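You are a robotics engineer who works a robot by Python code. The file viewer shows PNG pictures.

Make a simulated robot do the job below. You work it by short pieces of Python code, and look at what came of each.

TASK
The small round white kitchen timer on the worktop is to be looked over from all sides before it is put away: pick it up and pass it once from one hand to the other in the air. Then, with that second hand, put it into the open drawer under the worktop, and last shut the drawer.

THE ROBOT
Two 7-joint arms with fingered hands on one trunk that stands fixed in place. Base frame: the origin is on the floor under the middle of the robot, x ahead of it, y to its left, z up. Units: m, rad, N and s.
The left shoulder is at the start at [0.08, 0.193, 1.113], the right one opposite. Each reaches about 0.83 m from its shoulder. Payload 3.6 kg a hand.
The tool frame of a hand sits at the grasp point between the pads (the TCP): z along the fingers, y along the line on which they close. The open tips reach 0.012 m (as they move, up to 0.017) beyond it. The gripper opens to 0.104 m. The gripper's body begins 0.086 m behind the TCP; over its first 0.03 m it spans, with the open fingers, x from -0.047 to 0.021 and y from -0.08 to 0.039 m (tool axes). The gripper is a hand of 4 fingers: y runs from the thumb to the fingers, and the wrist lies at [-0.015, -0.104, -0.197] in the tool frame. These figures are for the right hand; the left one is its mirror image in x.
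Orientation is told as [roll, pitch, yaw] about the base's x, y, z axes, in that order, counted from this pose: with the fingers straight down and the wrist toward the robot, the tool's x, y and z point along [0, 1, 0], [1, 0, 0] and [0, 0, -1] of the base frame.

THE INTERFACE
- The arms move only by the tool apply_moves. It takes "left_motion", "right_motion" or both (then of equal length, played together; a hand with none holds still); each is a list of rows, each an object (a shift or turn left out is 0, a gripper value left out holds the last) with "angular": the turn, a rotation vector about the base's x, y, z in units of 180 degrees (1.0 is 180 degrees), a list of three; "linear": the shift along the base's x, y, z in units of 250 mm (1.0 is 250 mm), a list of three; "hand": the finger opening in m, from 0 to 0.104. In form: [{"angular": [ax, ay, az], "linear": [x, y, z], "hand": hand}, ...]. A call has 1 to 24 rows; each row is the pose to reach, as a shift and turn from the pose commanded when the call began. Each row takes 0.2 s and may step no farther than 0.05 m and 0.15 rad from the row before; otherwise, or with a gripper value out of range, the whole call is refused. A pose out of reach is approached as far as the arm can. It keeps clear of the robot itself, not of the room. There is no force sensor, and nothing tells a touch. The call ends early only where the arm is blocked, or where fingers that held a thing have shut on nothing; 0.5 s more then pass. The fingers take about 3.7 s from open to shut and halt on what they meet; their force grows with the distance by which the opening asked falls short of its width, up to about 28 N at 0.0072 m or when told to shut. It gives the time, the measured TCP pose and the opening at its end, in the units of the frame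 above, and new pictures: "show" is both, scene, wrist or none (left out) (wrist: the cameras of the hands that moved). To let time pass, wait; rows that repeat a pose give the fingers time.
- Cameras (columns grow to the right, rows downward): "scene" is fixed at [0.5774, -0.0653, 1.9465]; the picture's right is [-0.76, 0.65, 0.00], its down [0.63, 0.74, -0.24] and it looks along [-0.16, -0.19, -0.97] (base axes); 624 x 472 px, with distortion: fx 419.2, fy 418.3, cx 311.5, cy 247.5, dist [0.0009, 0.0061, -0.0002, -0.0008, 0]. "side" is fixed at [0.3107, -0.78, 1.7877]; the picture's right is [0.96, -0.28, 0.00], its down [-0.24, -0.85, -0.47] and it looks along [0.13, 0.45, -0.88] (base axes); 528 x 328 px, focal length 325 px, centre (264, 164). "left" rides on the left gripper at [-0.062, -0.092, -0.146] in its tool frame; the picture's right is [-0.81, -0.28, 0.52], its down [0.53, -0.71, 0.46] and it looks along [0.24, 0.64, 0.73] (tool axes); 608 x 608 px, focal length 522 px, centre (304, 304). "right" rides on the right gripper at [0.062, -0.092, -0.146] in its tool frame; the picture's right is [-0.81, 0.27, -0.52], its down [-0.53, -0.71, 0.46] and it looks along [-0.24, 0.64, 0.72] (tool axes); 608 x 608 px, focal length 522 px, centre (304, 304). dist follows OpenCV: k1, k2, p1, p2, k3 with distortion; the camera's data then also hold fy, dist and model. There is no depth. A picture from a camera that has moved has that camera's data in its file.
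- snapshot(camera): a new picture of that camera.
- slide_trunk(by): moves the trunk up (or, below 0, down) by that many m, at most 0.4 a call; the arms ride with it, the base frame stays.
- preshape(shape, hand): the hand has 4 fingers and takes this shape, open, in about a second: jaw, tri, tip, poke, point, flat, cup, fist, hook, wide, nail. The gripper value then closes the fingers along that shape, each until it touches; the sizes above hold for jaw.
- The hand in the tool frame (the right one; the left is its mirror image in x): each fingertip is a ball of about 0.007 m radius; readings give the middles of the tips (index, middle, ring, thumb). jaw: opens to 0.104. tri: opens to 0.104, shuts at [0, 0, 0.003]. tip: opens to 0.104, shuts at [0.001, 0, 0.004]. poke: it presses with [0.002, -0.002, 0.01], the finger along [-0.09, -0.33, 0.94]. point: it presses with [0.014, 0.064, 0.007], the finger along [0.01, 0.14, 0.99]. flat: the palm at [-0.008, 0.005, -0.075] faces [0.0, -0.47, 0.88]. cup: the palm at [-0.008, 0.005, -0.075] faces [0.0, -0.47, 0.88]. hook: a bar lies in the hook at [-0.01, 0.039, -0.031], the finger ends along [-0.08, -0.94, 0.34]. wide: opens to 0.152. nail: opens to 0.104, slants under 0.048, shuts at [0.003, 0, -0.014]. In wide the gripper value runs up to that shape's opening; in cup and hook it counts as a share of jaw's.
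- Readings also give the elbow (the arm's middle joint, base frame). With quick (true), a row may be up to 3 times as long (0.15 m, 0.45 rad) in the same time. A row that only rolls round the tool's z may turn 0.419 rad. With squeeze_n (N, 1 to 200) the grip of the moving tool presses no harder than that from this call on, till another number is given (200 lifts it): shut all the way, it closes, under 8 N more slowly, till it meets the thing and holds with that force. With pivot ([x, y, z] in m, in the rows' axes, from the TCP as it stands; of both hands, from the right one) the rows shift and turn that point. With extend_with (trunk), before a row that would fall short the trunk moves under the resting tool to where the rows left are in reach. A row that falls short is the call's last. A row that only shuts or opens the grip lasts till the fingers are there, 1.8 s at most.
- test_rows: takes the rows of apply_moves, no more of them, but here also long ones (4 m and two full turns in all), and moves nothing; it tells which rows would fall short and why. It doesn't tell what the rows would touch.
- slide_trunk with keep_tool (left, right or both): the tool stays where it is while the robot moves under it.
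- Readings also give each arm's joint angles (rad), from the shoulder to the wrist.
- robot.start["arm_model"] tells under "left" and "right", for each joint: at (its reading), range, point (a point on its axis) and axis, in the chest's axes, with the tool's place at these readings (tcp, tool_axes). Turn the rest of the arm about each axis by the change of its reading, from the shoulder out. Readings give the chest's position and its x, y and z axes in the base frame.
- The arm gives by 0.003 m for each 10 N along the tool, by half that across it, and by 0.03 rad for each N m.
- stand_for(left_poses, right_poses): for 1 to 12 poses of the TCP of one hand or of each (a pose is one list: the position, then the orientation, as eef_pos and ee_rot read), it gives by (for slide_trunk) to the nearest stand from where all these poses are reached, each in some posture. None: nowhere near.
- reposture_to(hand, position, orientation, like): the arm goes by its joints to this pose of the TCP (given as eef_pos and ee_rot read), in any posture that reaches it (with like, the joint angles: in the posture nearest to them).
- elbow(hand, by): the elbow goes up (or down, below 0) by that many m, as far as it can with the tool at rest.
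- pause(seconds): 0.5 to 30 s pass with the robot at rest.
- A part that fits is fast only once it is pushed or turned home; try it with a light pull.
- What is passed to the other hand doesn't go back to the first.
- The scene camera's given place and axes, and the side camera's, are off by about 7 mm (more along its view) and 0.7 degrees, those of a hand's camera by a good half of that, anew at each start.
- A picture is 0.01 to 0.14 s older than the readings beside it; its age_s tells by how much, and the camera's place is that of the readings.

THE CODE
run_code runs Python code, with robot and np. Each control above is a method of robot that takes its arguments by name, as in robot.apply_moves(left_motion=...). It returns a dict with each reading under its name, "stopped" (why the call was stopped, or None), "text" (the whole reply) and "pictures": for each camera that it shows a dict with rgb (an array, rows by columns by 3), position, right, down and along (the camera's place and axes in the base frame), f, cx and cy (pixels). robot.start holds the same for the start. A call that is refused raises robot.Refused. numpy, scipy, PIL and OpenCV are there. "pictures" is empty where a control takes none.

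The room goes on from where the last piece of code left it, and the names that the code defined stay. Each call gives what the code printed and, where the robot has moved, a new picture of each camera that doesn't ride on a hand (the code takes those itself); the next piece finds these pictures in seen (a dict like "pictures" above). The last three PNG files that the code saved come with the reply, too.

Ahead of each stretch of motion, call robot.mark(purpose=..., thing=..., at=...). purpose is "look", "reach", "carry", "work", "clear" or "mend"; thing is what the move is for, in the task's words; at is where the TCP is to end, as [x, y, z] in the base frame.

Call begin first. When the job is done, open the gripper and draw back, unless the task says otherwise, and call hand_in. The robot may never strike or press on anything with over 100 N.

Request:
begin()

```text
The code runs in /workdir/runs/start0.
clock: 0.0
left_eef_pos: [0.5365, -0.0438, 1.1288]
left_ee_rot: [0.002, 0.001, 0.0]
left_gripper_width: 0.1038
left_shape: jaw
left_fingertips: [[-0.0058, 0.0582, 0.0031], [0.0106, 0.0592, 0.0043], [0.0281, 0.0599, 0.0001], [0.0006, -0.059, 0.0023]]
left_joint angles: [2.491, 0.232, -1.339, 1.56, -1.85, 1.728, -1.868]
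left_elbow: [0.367, 0.2369, 1.2334]
right_eef_pos: [0.3936, -0.455, 1.0821]
right_ee_rot: [0.0, -0.002, 0.0]
right_gripper_width: 0.1035
right_shape: jaw
right_fingertips: [[0.0058, 0.058, 0.0025], [-0.0117, 0.0596, 0.0035], [-0.029, 0.0595, -0.0008], [-0.0001, -0.0589, 0.0027]]
right_joint angles: [1.23, 2.152, -0.52, 1.953, 2.026, -0.965, 0.073]
right_elbow: [-0.001, -0.4608, 1.2518]
trunk travel left (down, up): [-0.345, 0.191]
chest position: [0.0621, 0.0, 1.1239]
chest axes: [[0.8491, 0.0002, -0.5283], [-0.0002, 1.0, 0.0], [0.5283, 0.0001, 0.8491]]
at 0 s; pictures: scene, side
```

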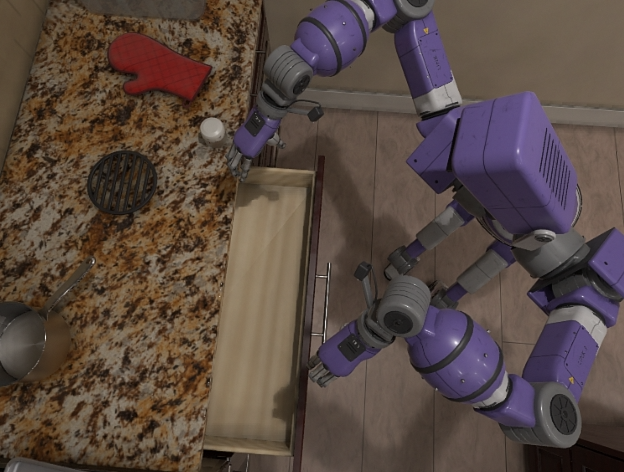

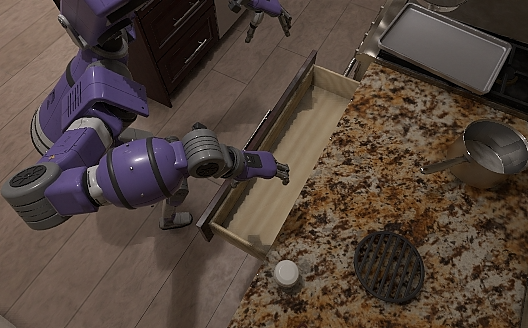

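```python
import numpy as np, cv2
from PIL import Image
s=robot.start
print(s.keys())
print(s['text'])
print(s['arm_model'])
P={}
for c in ['scene','side','left','right']:
    r=robot.snapshot(camera=c)
    p=r['pictures'][c]; P[c]=p
    print(c,{k:v for k,v in p.items() if k!='rgb'}, p['rgb'].shape)
def save(p,name,box=None,k=2):
    im=Image.fromarray(np.asarray(p['rgb'] if isinstance(p,dict) else p).astype(np.uint8))
    if box: im=im.crop(box)
    im=im.resize((int(im.width*k),int(im.height*k)),Image.LANCZOS); im.save(name)
save(P['scene'],'a.png',k=2.2); save(P['side'],'b.png',k=2.6)
Image.fromarray(np.hstack([P['left']['rgb'],P['right']['rgb']]).astype(np.uint8)).save('c.png')
```

```text
dict_keys(['stopped', 'text', 'clock', 'left_eef_pos', 'left_ee_rot', 'left_gripper_width', 'left_shape', 'left_fingertips', 'left_joint angles', 'left_elbow', 'right_eef_pos', 'right_ee_rot', 'right_gripper_width', 'right_shape', 'right_fingertips', 'right_joint angles', 'right_elbow', 'trunk travel left (down, up)', 'chest position', 'chest axes', 'pictures', 'arm_model'])
clock: 0.0
left_eef_pos: [0.5365, -0.0438, 1.1288]
left_ee_rot: [0.002, 0.001, 0.0]
left_gripper_width: 0.1038
left_shape: jaw
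left_fingertips: [[-0.0058, 0.0582, 0.0031], [0.0106, 0.0592, 0.0043], [0.0281, 0.0599, 0.0001], [0.0006, -0.059, 0.0023]]
left_joint angles: [2.491, 0.232, -1.339, 1.56, -1.85, 1.728, -1.868]
left_elbow: [0.367, 0.2369, 1.2334]
right_eef_pos: [0.3936, -0.455, 1.0821]
right_ee_rot: [0.0, -0.002, 0.0]
right_gripper_width: 0.1035
right_shape: jaw
right_fingertips: [[0.0058, 0.058, 0.0025], [-0.0117, 0.0596, 0.0035], [-0.029, 0.0595, -0.0008], [-0.0001, -0.0589, 0.0027]]
right_joint angles: [1.23, 2.152, -0.52, 1.953, 2.026, -0.965, 0.073]
right_elbow: [-0.001, -0.4608, 1.2518]
trunk travel left (down, up): [-0.345, 0.191]
chest position: [0.0621, 0.0, 1.1239]
chest axes: [[0.8491, 0.0002, -0.5283], [-0.0002, 1.0, 0.0], [0.5283, 0.0001, 0.8491]]
{'left': {'at': [2.49093, 0.23161, -1.33797, 1.56032, -1.84953, 1.72735, -1.86733], 'range': [[-1.15192, 2.96706], [-0.40143, 2.56563], [-2.56563, 2.56563], [0.03491, 2.51327], [-2.86234, 2.86234], [-2.00713, 2.00713], [-3.00197, 3.00197]], 'point': [[0.02, 0.1246, 0.0], [0.02, 0.1926, 0.0], [0.0752, 0.2141, 0.0725], [0.2025, 0.2366, 0.2509], [0.2159, 0.1565, 0.3033], [0.2076, -0.0285, 0.3671], [0.2589, -0.0285, 0.3472]], 'axis': [[0.0, -1.0, 0.0], [-0.7956, 0.0, 0.6058], [-0.5896, -0.2296, -0.7744], [0.8063, -0.2245, -0.5473], [0.0421, 0.9446, -0.3255], [0.3454, 0.2919, 0.8919], [-0.9326, 0.0008, 0.3609]], 'slides': [False, False, False, False, False, False, False], 'tcp': [0.4004, -0.0436, 0.2546], 'tool_axes': [[0.0009, 1.0, 0.0], [0.8495, -0.0007, 0.5276], [0.5276, -0.0005, -0.8495]]}, 'right': {'at': [1.22958, 2.15182, -0.51993, 1.95372, 2.02633, -0.96464, 0.07365], 'range': [[-1.15192, 2.96706], [-0.40143, 2.56563], [-2.56563, 2.56563], [0.03491, 2.51327], [-2.86234, 2.86234], [-2.00713, 2.00713], [-3.00197, 3.00197]], 'point':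 [[0.02, -0.1246, 0.0], [0.02, -0.1926, 0.0], [-0.0284, -0.2709, 0.0172], [-0.1215, -0.4614, 0.0771], [-0.052, -0.4815, 0.1412], [0.1097, -0.4699, 0.251], [0.1611, -0.4699, 0.2313]], 'axis': [[0.0, -1.0, 0.0], [-0.3346, 0.0, -0.9424], [-0.5172, -0.8359, 0.1836], [-0.5174, 0.4763, 0.711], [0.8256, 0.0594, 0.5611], [0.0256, -0.9974, 0.0679], [0.9336, -0.0005, -0.3583]], 'slides': [False, False, False, False, False, False, False], 'tcp': [0.3028, -0.4549, 0.1391], 'tool_axes': [[0.0008, 1.0, 0.0007], [0.848, -0.0011, 0.5299], [0.5299, 0.0002, -0.848]]}}
scene {'position': array([ 0.5774, -0.0653,  1.9465]), 'right': array([-0.7596,  0.6503,  0.    ]), 'down': array([ 0.6306,  0.7365, -0.2447]), 'along': array([-0.1591, -0.1859, -0.9696]), 'f': 419.2, 'cx': 311.5, 'cy': 247.5, 'fy': 418.3, 'dist': array([ 0.0009,  0.0061, -0.0002, -0.0008,  0.    ]), 'model': 'radial', 'age_s': 0.076} (472, 624, 3)
side {'position': array([ 0.3107, -0.78  ,  1.7877]), 'right': array([ 0.9612, -0.2757,  0.    ]), 'down': array([-0.2432, -0.8476, -0.4716]), 'along': array([ 0.13  ,  0.4533, -0.8818]), 'f': 324.8, 'cx': 264.0, 'cy': 164.0, 'age_s': 0.078} (328, 528, 3)
left {'position': array([ 0.4465, -0.1058,  1.2755]), 'right': array([-0.2764, -0.8108, -0.5159]), 'down': array([-0.713 ,  0.533 , -0.4556]), 'along': array([ 0.6444,  0.2419, -0.7254]), 'f': 522.2, 'cx': 304.0, 'cy': 304.0, 'age_s': 0.086} (608, 608, 3)
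right {'position': array([ 0.3009, -0.3926,  1.2277]), 'right': array([ 0.2739, -0.8104,  0.5178]), 'down': array([-0.7125, -0.5326, -0.4567]), 'along': array([ 0.646 , -0.244 , -0.7233]), 'f': 522.2, 'cx': 304.0, 'cy': 304.0, 'age_s': 0.095} (608, 608, 3)
at 0 s; pictures: a.png, b.png, c.png
```

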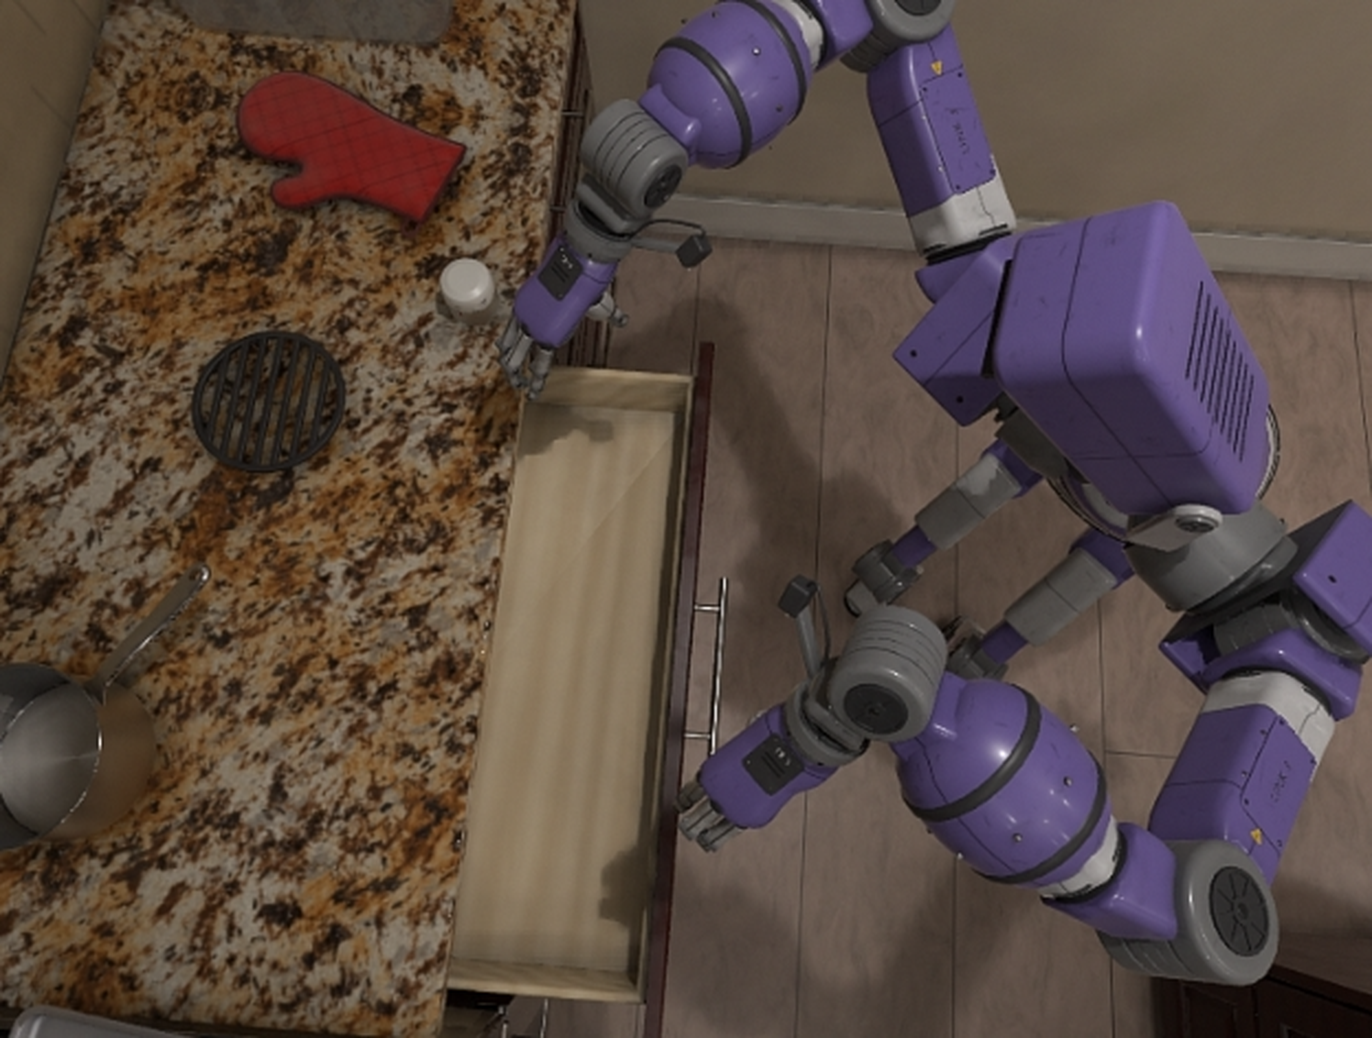

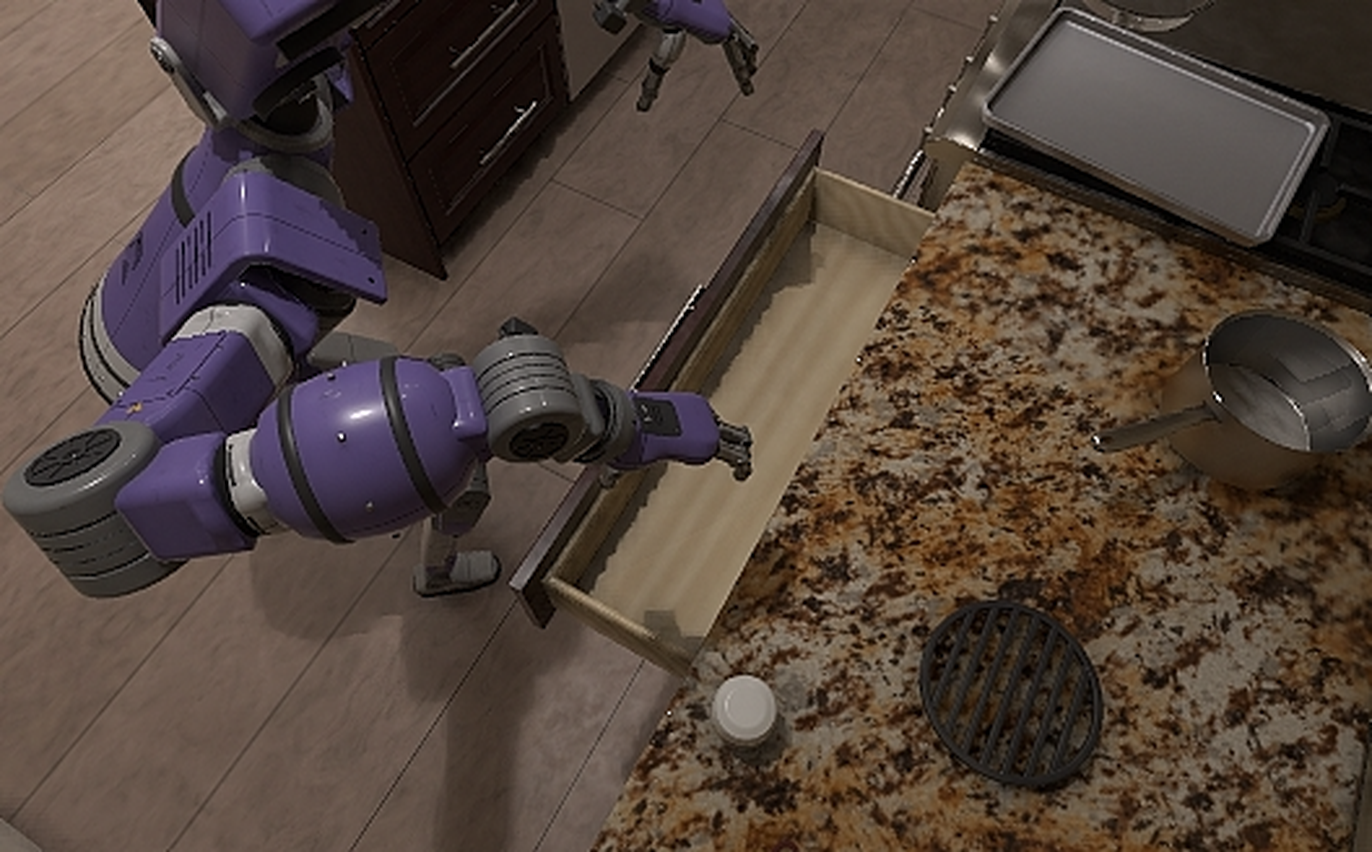

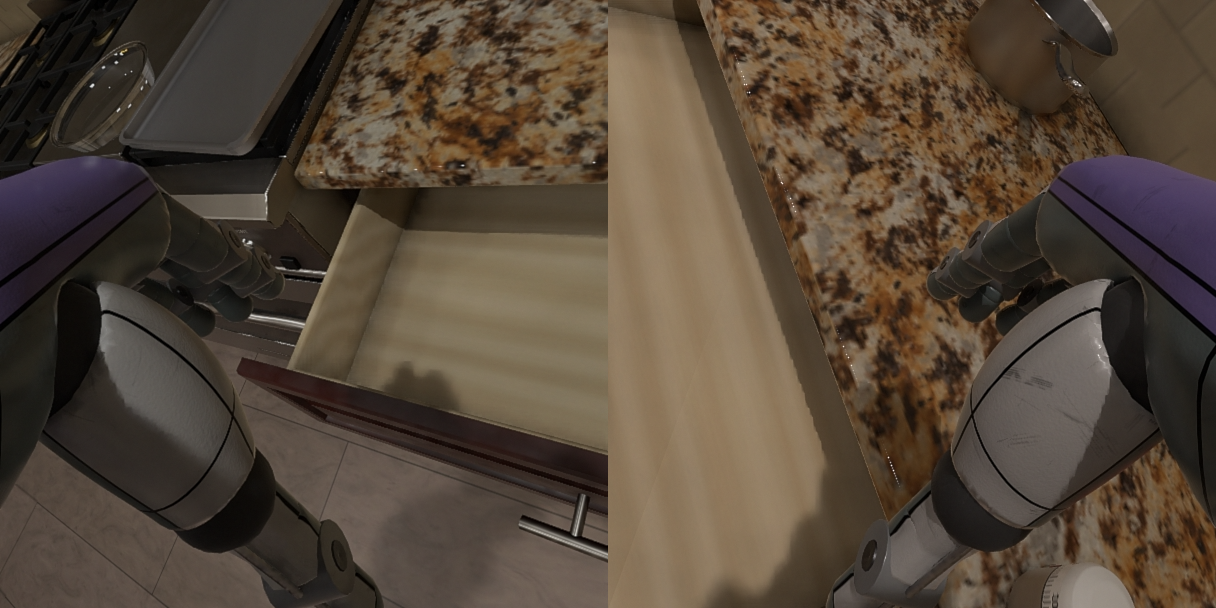

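```python
from PIL import ImageDraw
def crop(p,box,k,step=10,gain=1.3):
    a=np.clip(np.asarray(p['rgb']).astype(float)*gain,0,255).astype(np.uint8)
    im=Image.fromarray(a).crop(box); im=im.resize((im.width*k,im.height*k),Image.BICUBIC)
    d=ImageDraw.Draw(im)
    for x in range((box[0]//step+1)*step,box[2],step):
        X=(x-box[0]+.5)*k; d.line([X,0,X,6],fill=(0,255,255)); d.text((X-8,7),str(x),fill=(0,255,255))
    for y in range((box[1]//step+1)*step,box[3],step):
        Y=(y-box[1]+.5)*k; d.line([0,Y,6,Y],fill=(0,255,255)); d.text((8,Y-5),str(y),fill=(0,255,255))
    return im
def cat(ims,name):
    W=sum(i.width for i in ims);H=max(i.height for i in ims);o=Image.new('RGB',(W,H));x=0
    for i in ims:o.paste(i,(x,0));x+=i.width
    o.save(name)
cat([crop(P['scene'],(185,105,240,160),12),crop(P['side'],(260,248,315,303),12)],'a.png')
cat([crop(P['right'],(380,520,560,608),6)],'b.png')
```

```text
at 0 s; pictures: a.png, b.png
```

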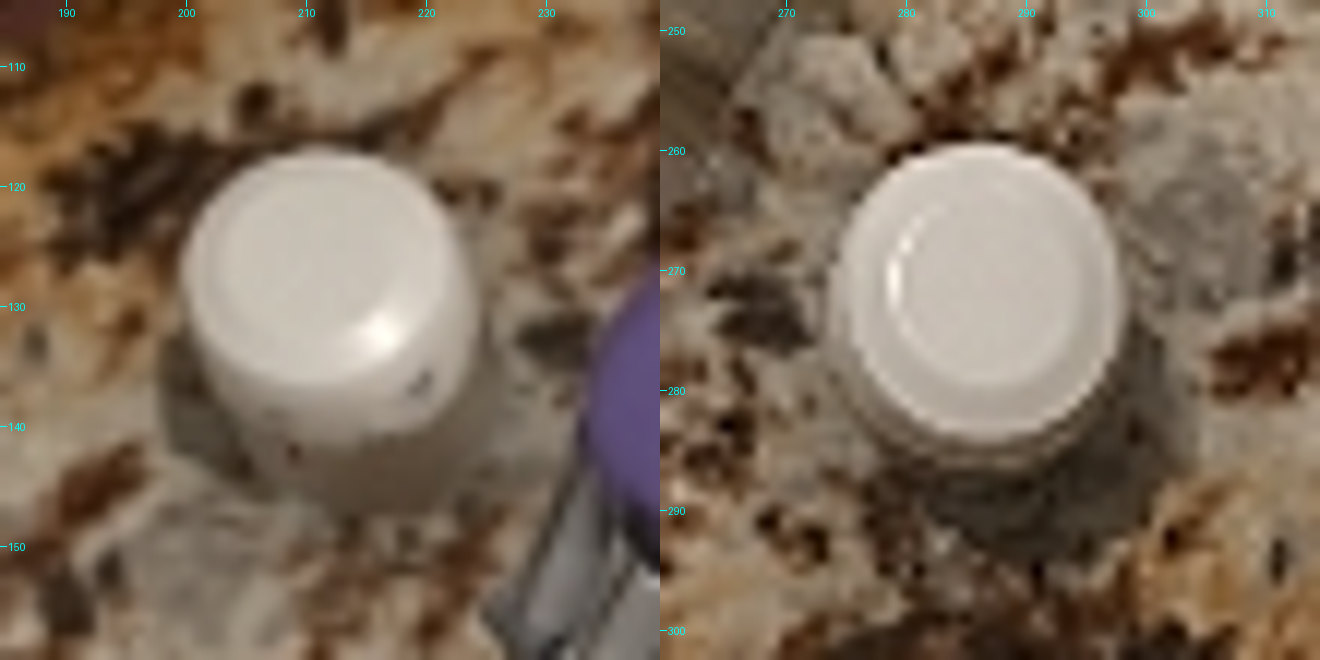

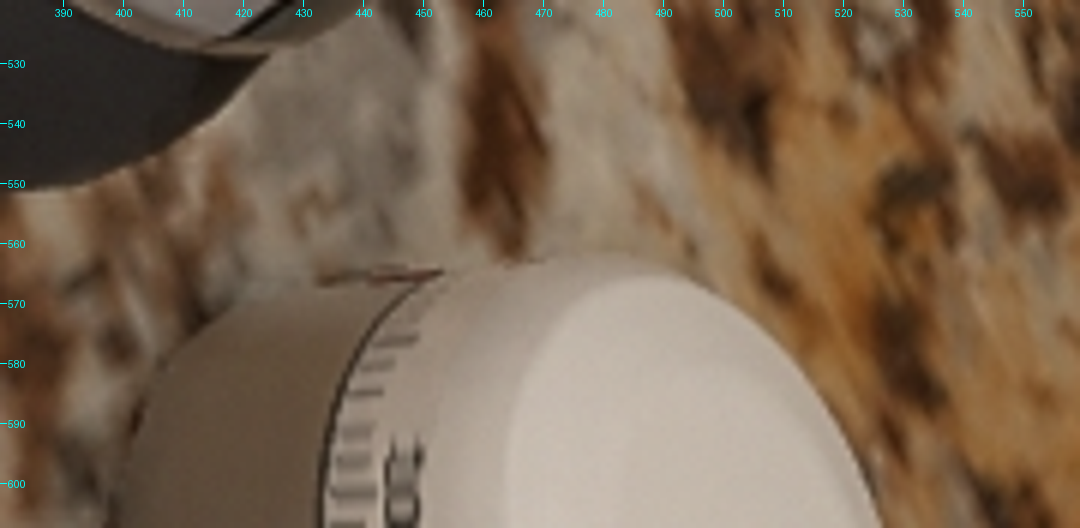

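```python
def ray(p,u,v):
    x=(u-p['cx'])/p['f']; y=(v-p['cy'])/p.get('fy',p['f'])
    if 'dist' in p:
        K=np.array([[p['f'],0,p['cx']],[0,p['fy'],p['cy']],[0,0,1]])
        x,y=cv2.undistortPoints(np.array([[[u,v]]],float),K,np.array(p['dist'])).ravel()
    d=np.array(p['along'])+x*np.array(p['right'])+y*np.array(p['down'])
    return np.array(p['position']),d/np.linalg.norm(d)
def tri(*obs):
    A=np.zeros((3,3));b=np.zeros(3);rs=[ray(*o) for o in obs]
    for o,d in rs:
        M=np.eye(3)-np.outer(d,d);A+=M;b+=M@o
    X=np.linalg.solve(A,b)
    return X.round(4),[round(float(np.linalg.norm(np.cross(X-o,d))),4) for o,d in rs]
def onz(p,u,v,z):
    o,d=ray(p,u,v);return (o+d*(z-o[2])/d[2]).round(4)
def proj(p,X):
    X=np.atleast_2d(X)-np.array(p['position'])
    z=X@p['along'];x=X@p['right']/z;y=X@p['down']/z
    if 'dist' in p:
        k1,k2,p1,p2,k3=p['dist'];r=x*x+y*y;f=1+k1*r+k2*r*r
        x,y=x*f+2*p1*x*y+p2*(r+2*x*x),y*f+p1*(r+2*y*y)+2*p2*x*y
    return np.c_[p['cx']+p['f']*x,p['cy']+p.get('fy',p['f'])*y]
print(tri((P['scene'],210.3,126.5),(P['side'],286.2,270.7)))
cat([crop(P['scene'],(220,140,340,210),6),crop(P['side'],(190,205,290,275),6)],'a.png')
cat([crop(P['scene'],(190,410,320,472),6),crop(P['side'],(290,40,385,110),6)],'b.png')
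cat([crop(P['scene'],(290,250,350,370),6),crop(P['side'],(225,95,285,165),6),crop(P['left'],(500,440,608,580),5)],'c.png')
```

```text
(array([ 0.4042, -0.66  ,  0.982 ]), [0.0037, 0.0037])
at 0 s; pictures: a.png, b.png, c.png
```

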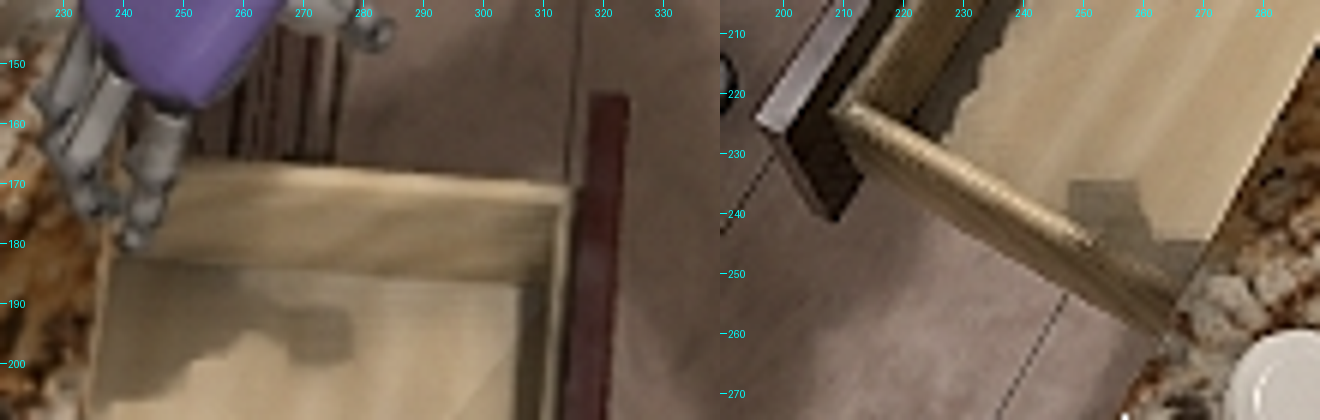

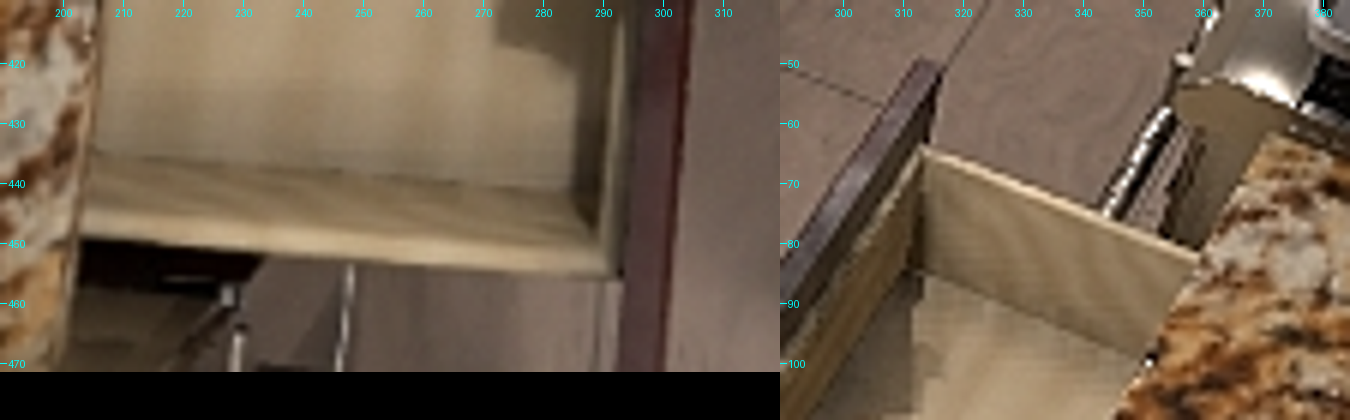

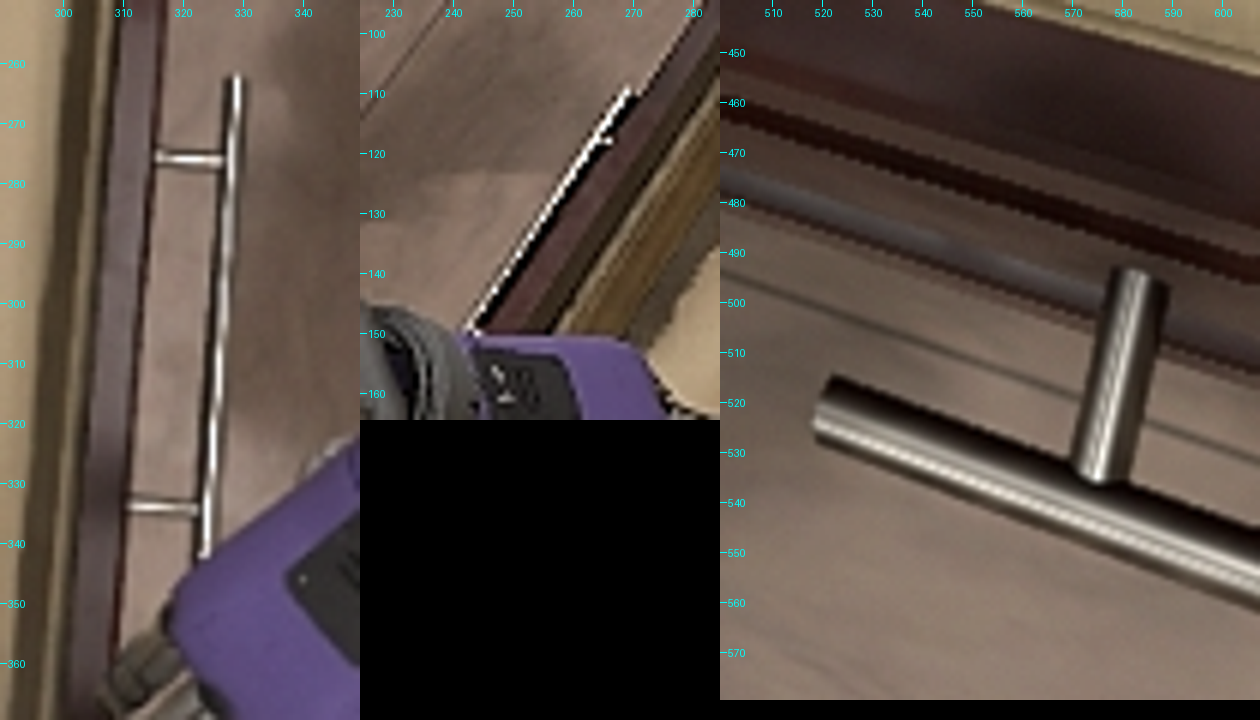

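```python
S,D,L,R=P['scene'],P['side'],P['left'],P['right']
print('front top right outer',tri((S,324,155),(D,195.3,224.3)))
print('front top right inner',tri((S,317.5,155),(D,199,226.5)))
print('box top right',tri((S,313.5,170.5),(D,210.5,222)))
print('box top left',tri((S,290.5,454),(D,313,64.5)))
print('box floor left',tri((S,285,441),(D,312.5,84.5)))
print('handle post',tri((S,323.8,334.5),(L,574,540)), tri((D,269.5,109.5),(L,520,521)))
print('front top left',tri((D,313,49),(L,237,371)))
cat([crop(L,(220,150,440,420),4,20,1.8)],'a.png')
cat([crop(S,(60,130,170,290),5,10,1.5),crop(D,(340,150,460,310),5,10,1.5)],'b.png')
```

```text
front top right outer (array([ 0.2013, -0.4487,  0.8795]), [0.0017, 0.0017])
front top right inner (array([ 0.213 , -0.4595,  0.8808]), [0.0042, 0.0042])
box top right (array([ 0.2434, -0.443 ,  0.8477]), [0.0027, 0.0027])
box top left (array([0.766 , 0.084 , 0.8374]), [0.0049, 0.0049])
box floor left (array([0.7716, 0.0635, 0.7423]), [0.0067, 0.0067])
handle post (array([ 0.52  , -0.0803,  0.7851]), [0.0005, 0.0005]) (array([ 0.5433, -0.0516,  0.7985]), [0.002, 0.002])
front top left (array([0.7674, 0.1202, 0.8839]), [0.0001, 0.0001])
at 0 s; pictures: a.png, b.png
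```

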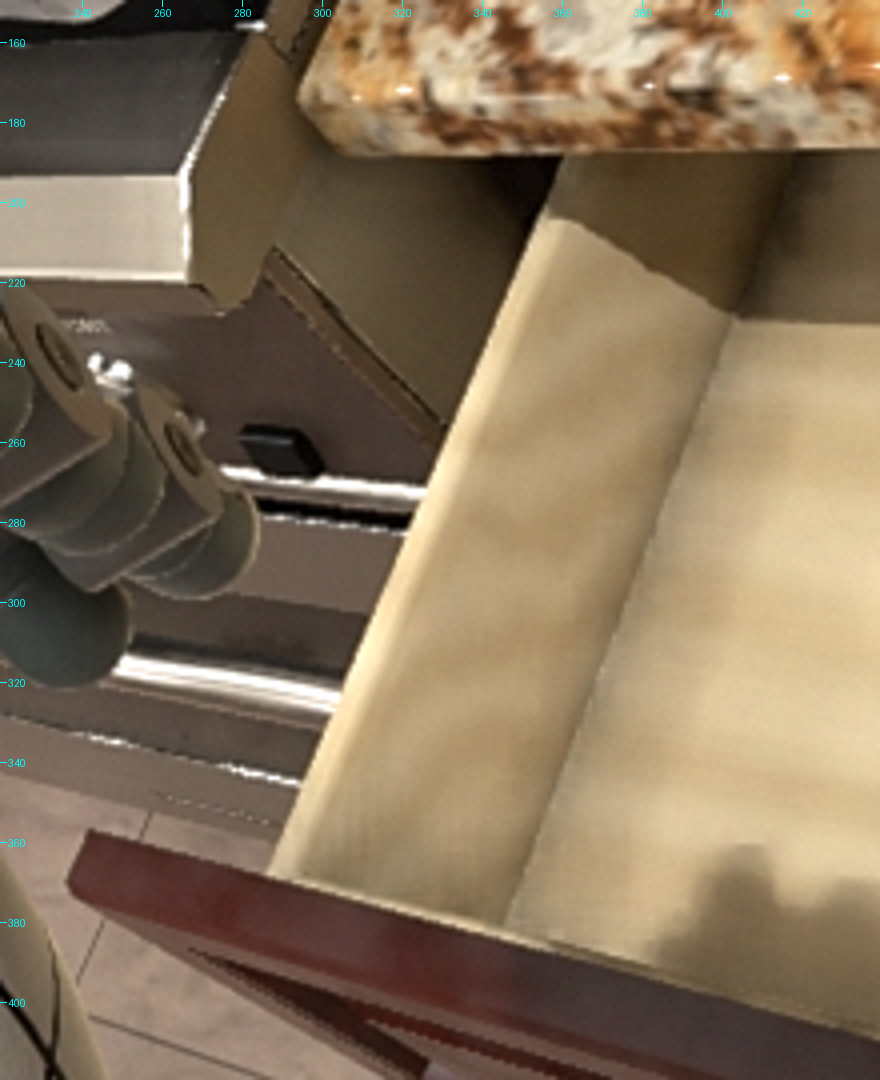

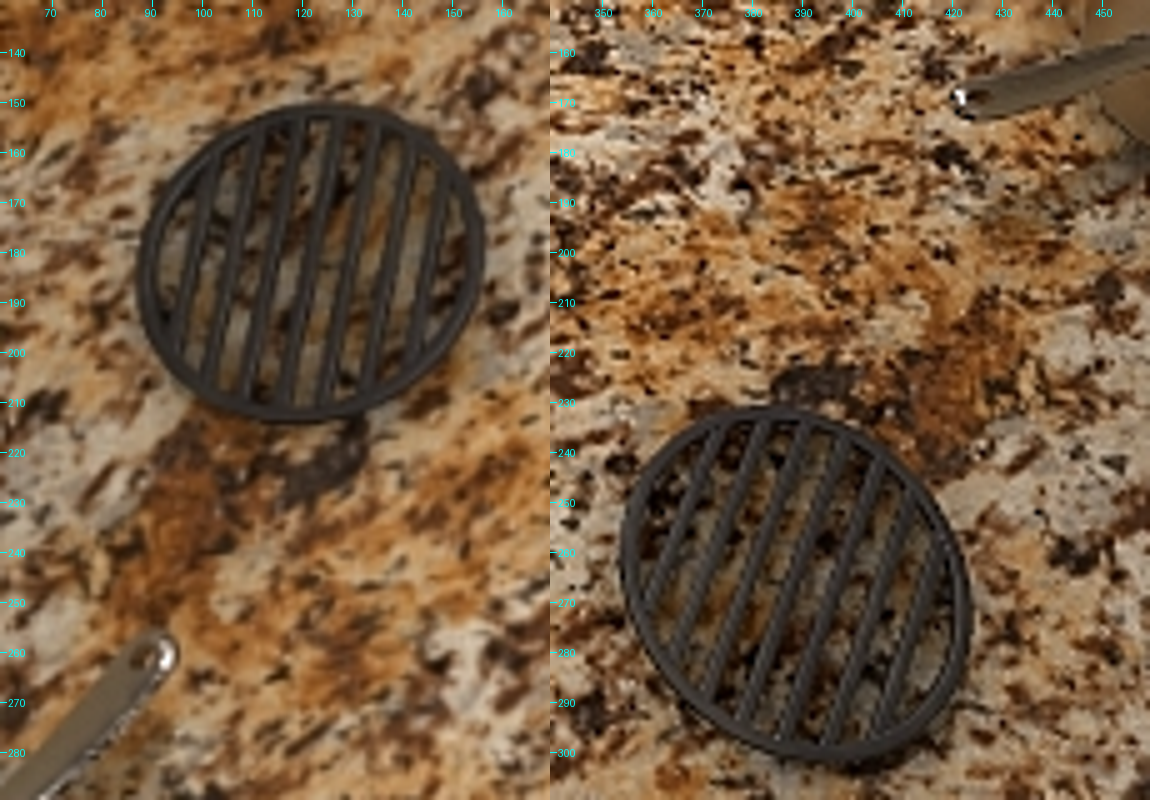

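```python
from scipy.spatial.transform import Rotation as Ro, Slerp
from scipy.optimize import least_squares
A_=np.array([1,1,0])/2**.5; N_=np.array([1,-1,0])/2**.5
def rect(p,z,x0=0.2,x1=1.3,y0=-1.0,y1=0.1,res=0.002):
    xs=np.arange(x0,x1,res);ys=np.arange(y0,y1,res)
    X,Y=np.meshgrid(xs,ys);W=np.c_[X.ravel(),Y.ravel(),np.full(X.size,z)]
    uv=proj(p,W); bad=((W-p['position'])@p['along'])<0.05; uv[bad]=-10
    uv=uv.reshape(X.shape+(2,)).astype(np.float32)
    im=np.asarray(p['rgb']).astype(np.uint8)
    if p['f']>500: im=cv2.GaussianBlur(im,(0,0),1.2)
    return cv2.remap(im,uv[...,0],uv[...,1],cv2.INTER_CUBIC),uv,W.reshape(X.shape+(3,))
def matches(p,q,z=0.92,h=14,sr=14,th=0.75,stp=16):
    a,ua,W=rect(p,z);b,ub,_=rect(q,z)
    ga=cv2.cvtColor(a,cv2.COLOR_RGB2GRAY).astype(np.float32);gb=cv2.cvtColor(b,cv2.COLOR_RGB2GRAY).astype(np.float32)
    out=[]
    for i in range(h+sr,ga.shape[0]-h-sr,stp):
        for j in range(h+sr,ga.shape[1]-h-sr,stp):
            n=W[i,j]@N_
            if n<0.72 or n>1.25: continue
            t=ga[i-h:i+h+1,j-h:j+h+1]; w=gb[i-h-sr:i+h+sr+1,j-h-sr:j+h+sr+1]
            if (t==0).mean()>0.01 or t.std()<14 or (gb[i-h:i+h+1,j-h:j+h+1]==0).mean()>0.01: continue
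            m=cv2.matchTemplate(w,t,cv2.TM_CCOEFF_NORMED);_,mx,_,(x,y)=cv2.minMaxLoc(m)
            if mx<th or min(x,y)<1 or max(x,y)>2*sr-1: continue
            if min(2*m[y,x]-m[y,x-1]-m[y,x+1],2*m[y,x]-m[y-1,x]-m[y+1,x])<0.04: continue
            dx=.5*(m[y,x-1]-m[y,x+1])/(m[y,x-1]-2*m[y,x]+m[y,x+1]);dy=.5*(m[y-1,x]-m[y+1,x])/(m[y-1,x]-2*m[y,x]+m[y+1,x])
            sh=np.array([x+dx-sr,y+dy-sr,0])*0.002
            out.append((ua[i,j].astype(float),proj(q,W[i,j]+sh)[0],W[i,j],sh))
    return out
cams={'scene':S,'side':D,'left':L,'right':R}
M={}
for a,b in [('scene','side'),('scene','left'),('scene','right'),('side','right'),('side','left'),('left','right')]:
    M[a,b]=matches(cams[a],cams[b]);print(a,b,len(M[a,b]),np.median([m[3] for m in M[a,b]],0) if M[a,b] else None)
cat([Image.fromarray(rect(cams[c],0.92)[0]) for c in ['scene','side','right']],'a.png')
```

```text
scene side 274 [-0.00911149  0.001924    0.        ]
scene left 35 [-0.00044747  0.00356847  0.        ]
scene right 100 [-0.01171517 -0.00056573  0.        ]
side right 96 [-0.00333147 -0.00236637  0.        ]
side left 41 [0.00850086 0.00292685 0.        ]
left right 0 None
at 0 s; pictures: a.png
```

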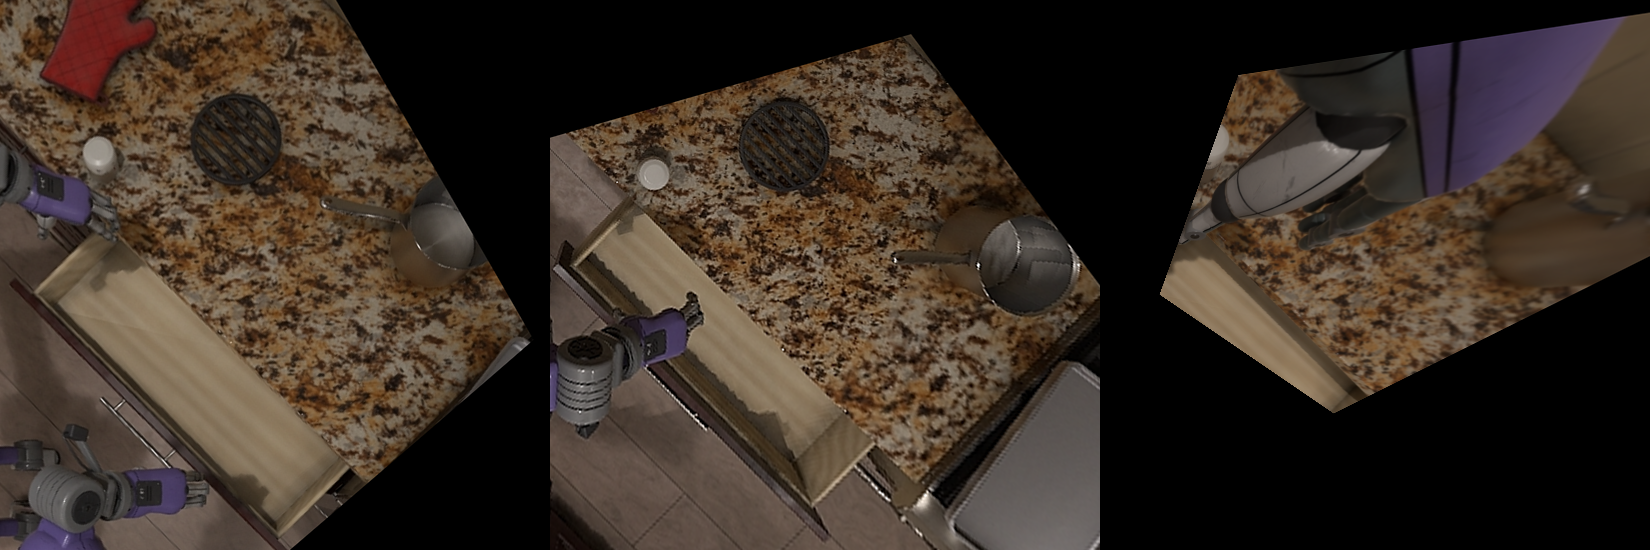

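```python
def adj(p,d):
    q=dict(p);B=np.array([p['right'],p['down'],p['along']]).T
    q['position']=np.array(p['position'])+B@d[:3]
    B2=B@Ro.from_rotvec(d[3:]).as_matrix()
    q['right'],q['down'],q['along']=B2.T
    return q
def rays(p,uv):
    uv=np.atleast_2d(np.array(uv,float))
    if 'dist' in p:
        K=np.array([[p['f'],0,p['cx']],[0,p['fy'],p['cy']],[0,0,1]]);xy=cv2.undistortPoints(uv[:,None].copy(),K,np.array(p['dist']))[:,0]
    else: xy=(uv-[p['cx']-.5,p['cy']-.5])/p['f']
    return np.array(p['along'])+xy[:,:1]*p['right']+xy[:,1:]*p['down']
def onzs(p,uv,z):
    d=rays(p,uv);return p['position']+d*((z-p['position'][2])/d[:,2:])
names=['scene','side','left','right']
extra=[[('scene',324,155),('side',195.3,224.3)],[('scene',313.5,170.5),('side',210.5,222)],[('scene',290.5,454),('side',313,64.5)],[('scene',323.8,334.5),('left',574,540)],[('side',313,49),('left',236.5,370)]]
def res(x):
    C={n:adj(cams[n],x[6*i:6*i+6]) for i,n in enumerate(names)};z=x[24];r=[]
    for (a,b),m in M.items():
        if not m: continue
        r.append(((onzs(C[a],[k[0] for k in m],z)-onzs(C[b],[k[1] for k in m],z))[:,:2]/0.001).ravel())
    for e in extra:
        (o1,d1),(o2,d2)=[ray(C[n],u,v) for n,u,v in e];c=np.cross(d1,d2);r.append([(o1-o2)@c/np.linalg.norm(c)/0.003])
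    for i,n in enumerate(names):
        k=1 if i<2 else .55
        r.append(x[6*i:6*i+3]/(np.array([.004,.004,.007])*k));r.append(x[6*i+3:6*i+6]/(0.007*k))
    return np.concatenate(r)
x0=np.zeros(25);x0[24]=.92
o=least_squares(res,x0,loss='soft_l1',x_scale=0.01);X=o.x;print(X[:24].reshape(4,6).round(4),X[24],np.median(abs(o.fun)))
CAL={n:X[6*i:6*i+6] for i,n in enumerate(names)}
S2,D2,L2,R2=[adj(cams[n],CAL[n]) for n in names]
def an(X): X=np.array(X);return np.array([X@A_,X@N_,X[2]]).round(4)
for nm,ob in [('timer top',((S2,210.3,126.5),(D2,286.2,270.7))),('front top right outer',((S2,324,155),(D2,195.3,224.3))),('inner',((S2,317.5,155),(D2,199,226.5))),('box top right',((S2,313.5,170.5),(D2,210.5,222))),('box top left',((S2,290.5,454),(D2,313,64.5))),('floor left',((S2,285,441),(D2,312.5,84.5))),('post',((S2,323.8,334.5),(L2,574,540))),('front top left',((D2,313,49),(L2,236.5,370)))]:
    t=tri(*ob);print(nm,t,an(t[0]))
for uv in [(236,190),(205,420),(220,310)]: print('edge',an(onz(S2,*uv,X[24])))
for uv in [(296,173),(420,171)]: print('edgeL',an(onz(L2,*uv,X[24])))
for z in [.73,.74,.75,.76]:
    print(z,[an(onz(c,*uv,z))[0] for c,uv in [(L2,(403,229)),(L2,(346,378)),(S2,(207,435)),(S2,(284,441)),(D2,(312.5,84.5)),(D2,(350,99.5))]])
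```

```text
[[ 0.0019  0.0007 -0.0005  0.0007 -0.001  -0.0008]
 [-0.0015 -0.0043 -0.0073 -0.0063  0.0048 -0.0032]
 [ 0.0029 -0.0002  0.0004  0.0006 -0.0018  0.006 ]
 [-0.     -0.0008  0.0013  0.0046  0.0003 -0.    ]] 0.9149145672671889 0.08789129579256372
timer top (array([ 0.4052, -0.663 ,  0.9782]), [0.0016, 0.0016]) [-0.1823  0.7553  0.9782]
front top right outer (array([ 0.2005, -0.4507,  0.8746]), [0.0002, 0.0002]) [-0.1769  0.4605  0.8746]
inner (array([ 0.2122, -0.4615,  0.8758]), [0.0027, 0.0027]) [-0.1763  0.4764  0.8758]
box top right (array([ 0.243 , -0.445 ,  0.8425]), [0.0009, 0.0009]) [-0.1428  0.4865  0.8425]
box top left (array([0.7683, 0.0844, 0.8343]), [0.0022, 0.0022]) [0.6029 0.4836 0.8343]
floor left (array([0.7744, 0.0638, 0.7378]), [0.0037, 0.0037]) [0.5927 0.5025 0.7378]
post (array([ 0.5194, -0.0801,  0.7845]), [0.0001, 0.0001]) [0.3106 0.4239 0.7845]
front top left (array([0.7725, 0.1211, 0.8799]), [0.0001, 0.0001]) [0.6319 0.4606 0.8799]
edge [-0.0379  0.6839  0.9149]
edge [0.5302 0.6855 0.9149]
edge [0.2775 0.6846 0.9149]
edgeL [0.6384 0.6899 0.9149]
edgeL [0.4811 0.6853 0.9149]
0.73 [np.float64(0.5979), np.float64(0.5986), np.float64(0.5972), np.float64(0.596), np.float64(0.5976), np.float64(0.6005)]
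0.74 [np.float64(0.5913), np.float64(0.5921), np.float64(0.5952), np.float64(0.5941), np.float64(0.5889), np.float64(0.5918)]
0.75 [np.float64(0.5846), np.float64(0.5854), np.float64(0.5933), np.float64(0.5921), np.float64(0.5802), np.float64(0.5831)]
0.76 [np.float64(0.5781), np.float64(0.5788), np.float64(0.5914), np.float64(0.5902), np.float64(0.5715), np.float64(0.5743)]
at 0 s; pictures: none, as the robot has not moved
```

```python
R0=np.array([[0,1,0],[1,0,0],[0,0,-1.]]).T
def Rt(rpy): return Ro.from_euler('xyz',rpy).as_matrix()@R0
def rpy(Rm): return Ro.from_matrix(Rm@R0.T).as_euler('xyz')
def over(p,box,k,curves,step=10,gain=1.4,dots=None):
    im=crop(p,box,k,step,gain);d=ImageDraw.Draw(im)
    for c in curves:
        uv=(proj(p,c)-box[:2]+.5)*k
        d.line([tuple(x) for x in uv],fill=(0,255,0),width=1)
    if dots is not None:
        for u,v in (proj(p,dots)-box[:2]+.5)*k: d.ellipse([u-2,v-2,u+2,v+2],fill=(255,0,0))
    return im
def circ(c,r,z):
    t=np.linspace(0,2*np.pi,60);return np.c_[c[0]+r*np.cos(t),c[1]+r*np.sin(t),np.full(60,z)]
c=(0.4055,-0.662)
cv=[circ(c,.030,.915),circ(c,.030,.945),circ(c,.028,.968),circ(c,.02,.976)]
cat([over(S2,(190,110,235,155),10,cv),over(D2,(263,250,308,295),10,cv),over(R2,(380,520,560,608),4,cv)],'a.png')
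def grid(side,st):
    p=np.array(st[side+'_eef_pos']);Rm=Rt(st[side+'_ee_rot']);cs=[]
    for y in np.arange(-.12,.081,.04): cs.append(p+np.array([[0,y,-.2],[0,y,0]])@Rm.T)
    for z in np.arange(-.2,.001,.04): cs.append(p+np.array([[0,-.12,z],[0,.08,z]])@Rm.T)
    return cs,p+np.array(st[side+'_fingertips'])@Rm.T
g,t=grid('left',s);g2,t2=grid('right',s)
cat([over(D2,(215,0,305,55),9,g,dots=t),over(S2,(220,40,330,190),6,g2,dots=t2)],'b.png')
cat([over(S2,(300,255,440,395),5,[],dots=t),over(D2,(175,115,300,195),6,[],dots=t2)],'c.png')
```

```text
at 0 s; pictures: a.png, b.png, c.png
```

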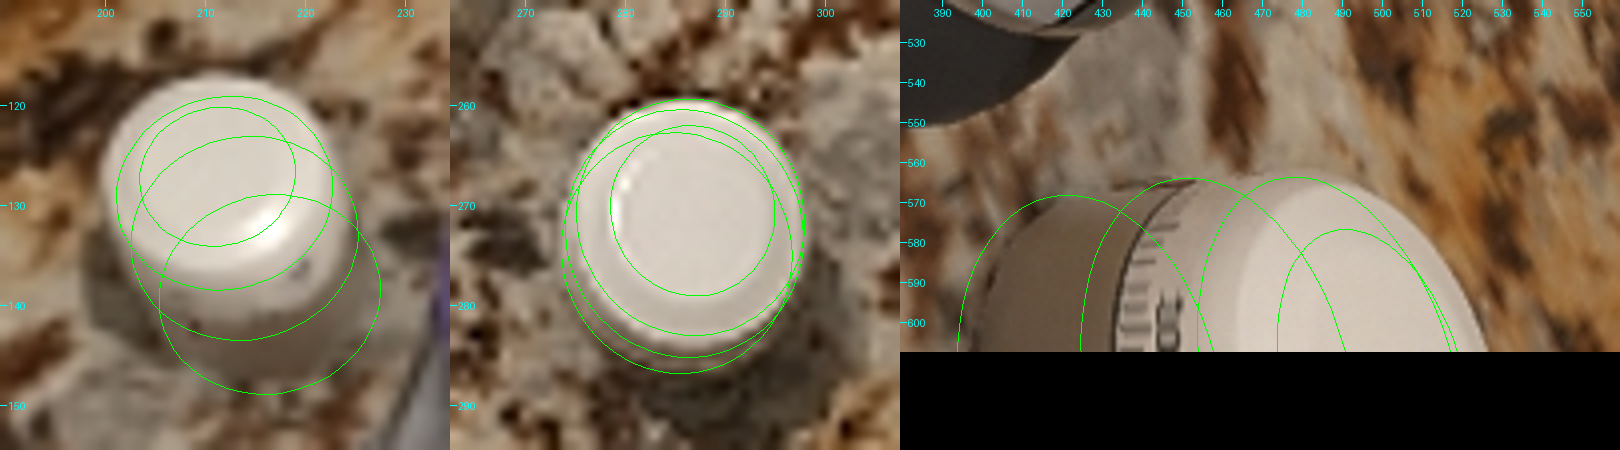

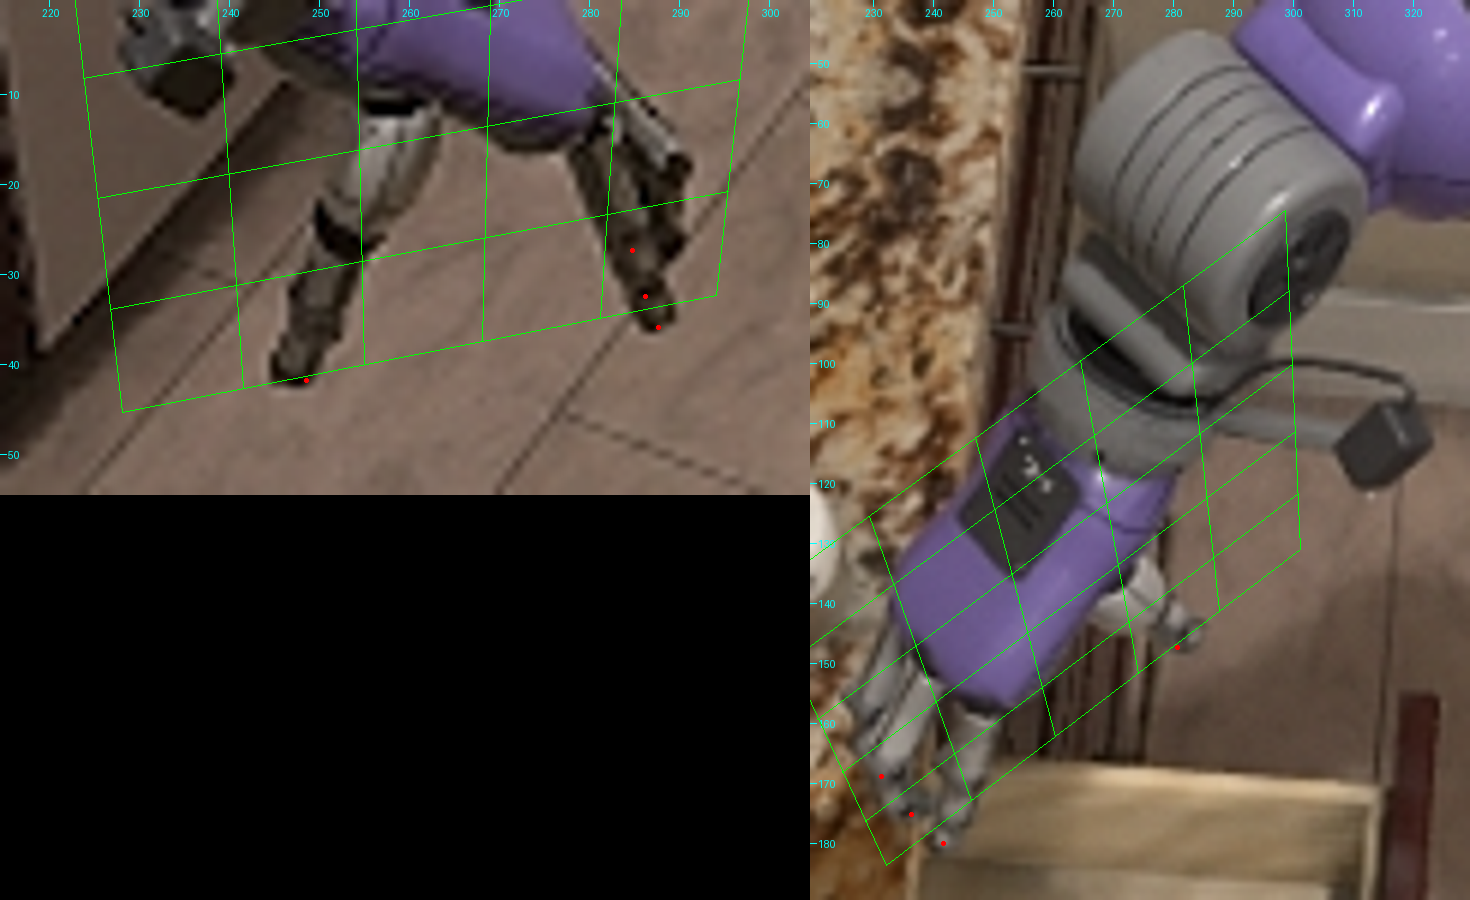

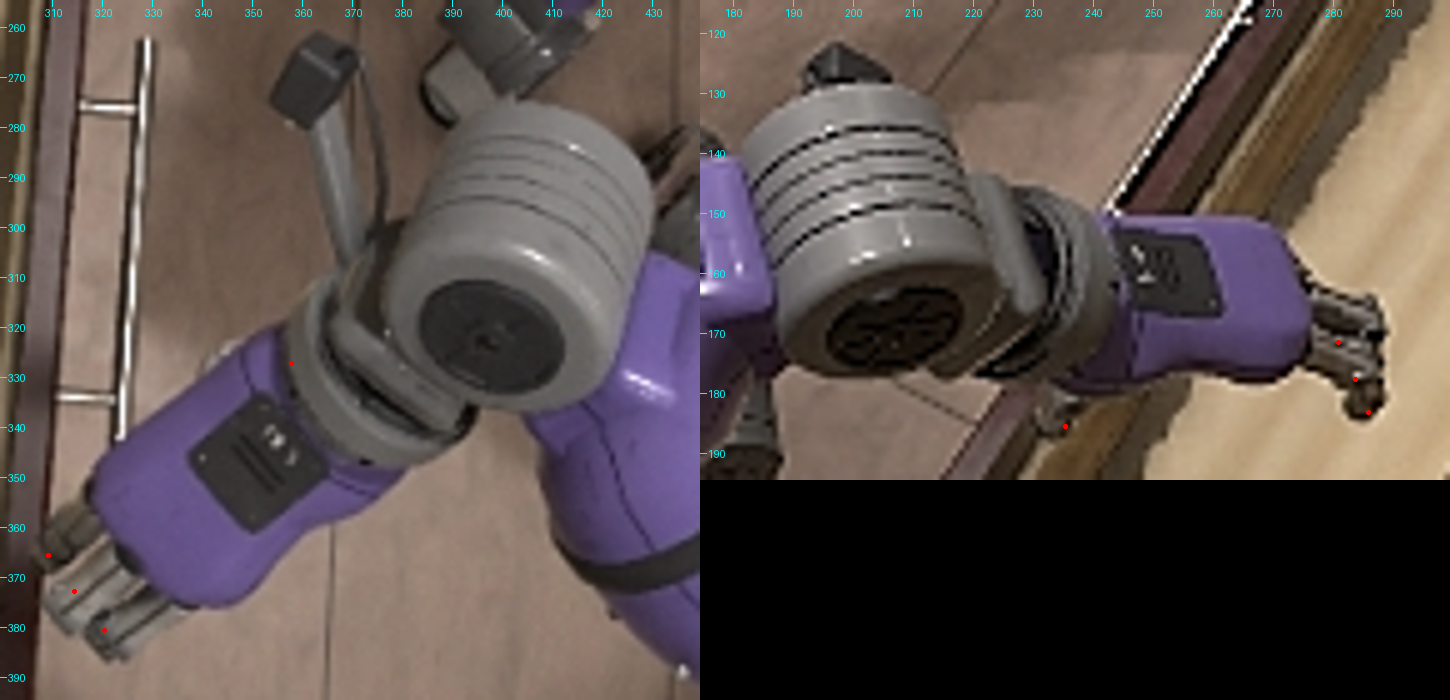

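```python
def totool(X,st,side): return (np.array(X)-st[side+'_eef_pos'])@Rt(st[side+'_ee_rot'])
for nm,a,b in [('thumb mcp',(222,497),(253.7,26.1)),('thumb base',(105,345),(260,13.4)),('thumb ip',(308,572),(250.8,34.5)),('index tip',(268,283),(287.2,35.2)),('index mcp',(160,222),(280.5,16.5))]:
    t=tri((L,*a),(D2,*b));print(nm,totool(t[0],s,'left').round(4),t[1])
g,t=grid('left',s);g2,t2=grid('right',s)
print(proj(L,t),proj(L2,t),proj(R,t2),proj(R2,t2))
cat([over(L,(120,160,320,360),4,[],20,2.2,dots=t),over(R,(290,160,490,360),4,[],20,2.2,dots=t2)],'a.png')
```

```text
thumb mcp [ 0.0073 -0.0393 -0.0447] [0.0024, 0.0024]
thumb base [-0.0084 -0.0268 -0.0938] [0.0015, 0.0015]
thumb ip [ 0.0077 -0.0511 -0.0152] [0.0012, 0.0012]
index tip [-0.0033  0.0583 -0.0002] [0.0022, 0.0022]
index mcp [-0.0065  0.032  -0.0705] [0.0013, 0.0013]
[[281.90512776 286.19668306]
 [252.10426654 306.65873411]
 [214.01956533 322.64301005]
 [367.87235736 592.61758133]] [[275.86387802 287.04215015]
 [246.31495178 307.70191249]
 [208.33306216 323.93060432]
 [360.30524493 594.07600676]] [[329.17777187 280.91104121]
 [361.34910166 301.63976834]
 [398.67600458 318.63697704]
 [242.75059216 582.32360557]] [[329.23929746 285.16806872]
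 [361.59373598 305.96487768]
 [399.14507924 323.05461549]
 [241.98445601 590.97694452]]
at 0 s; pictures: a.png
```

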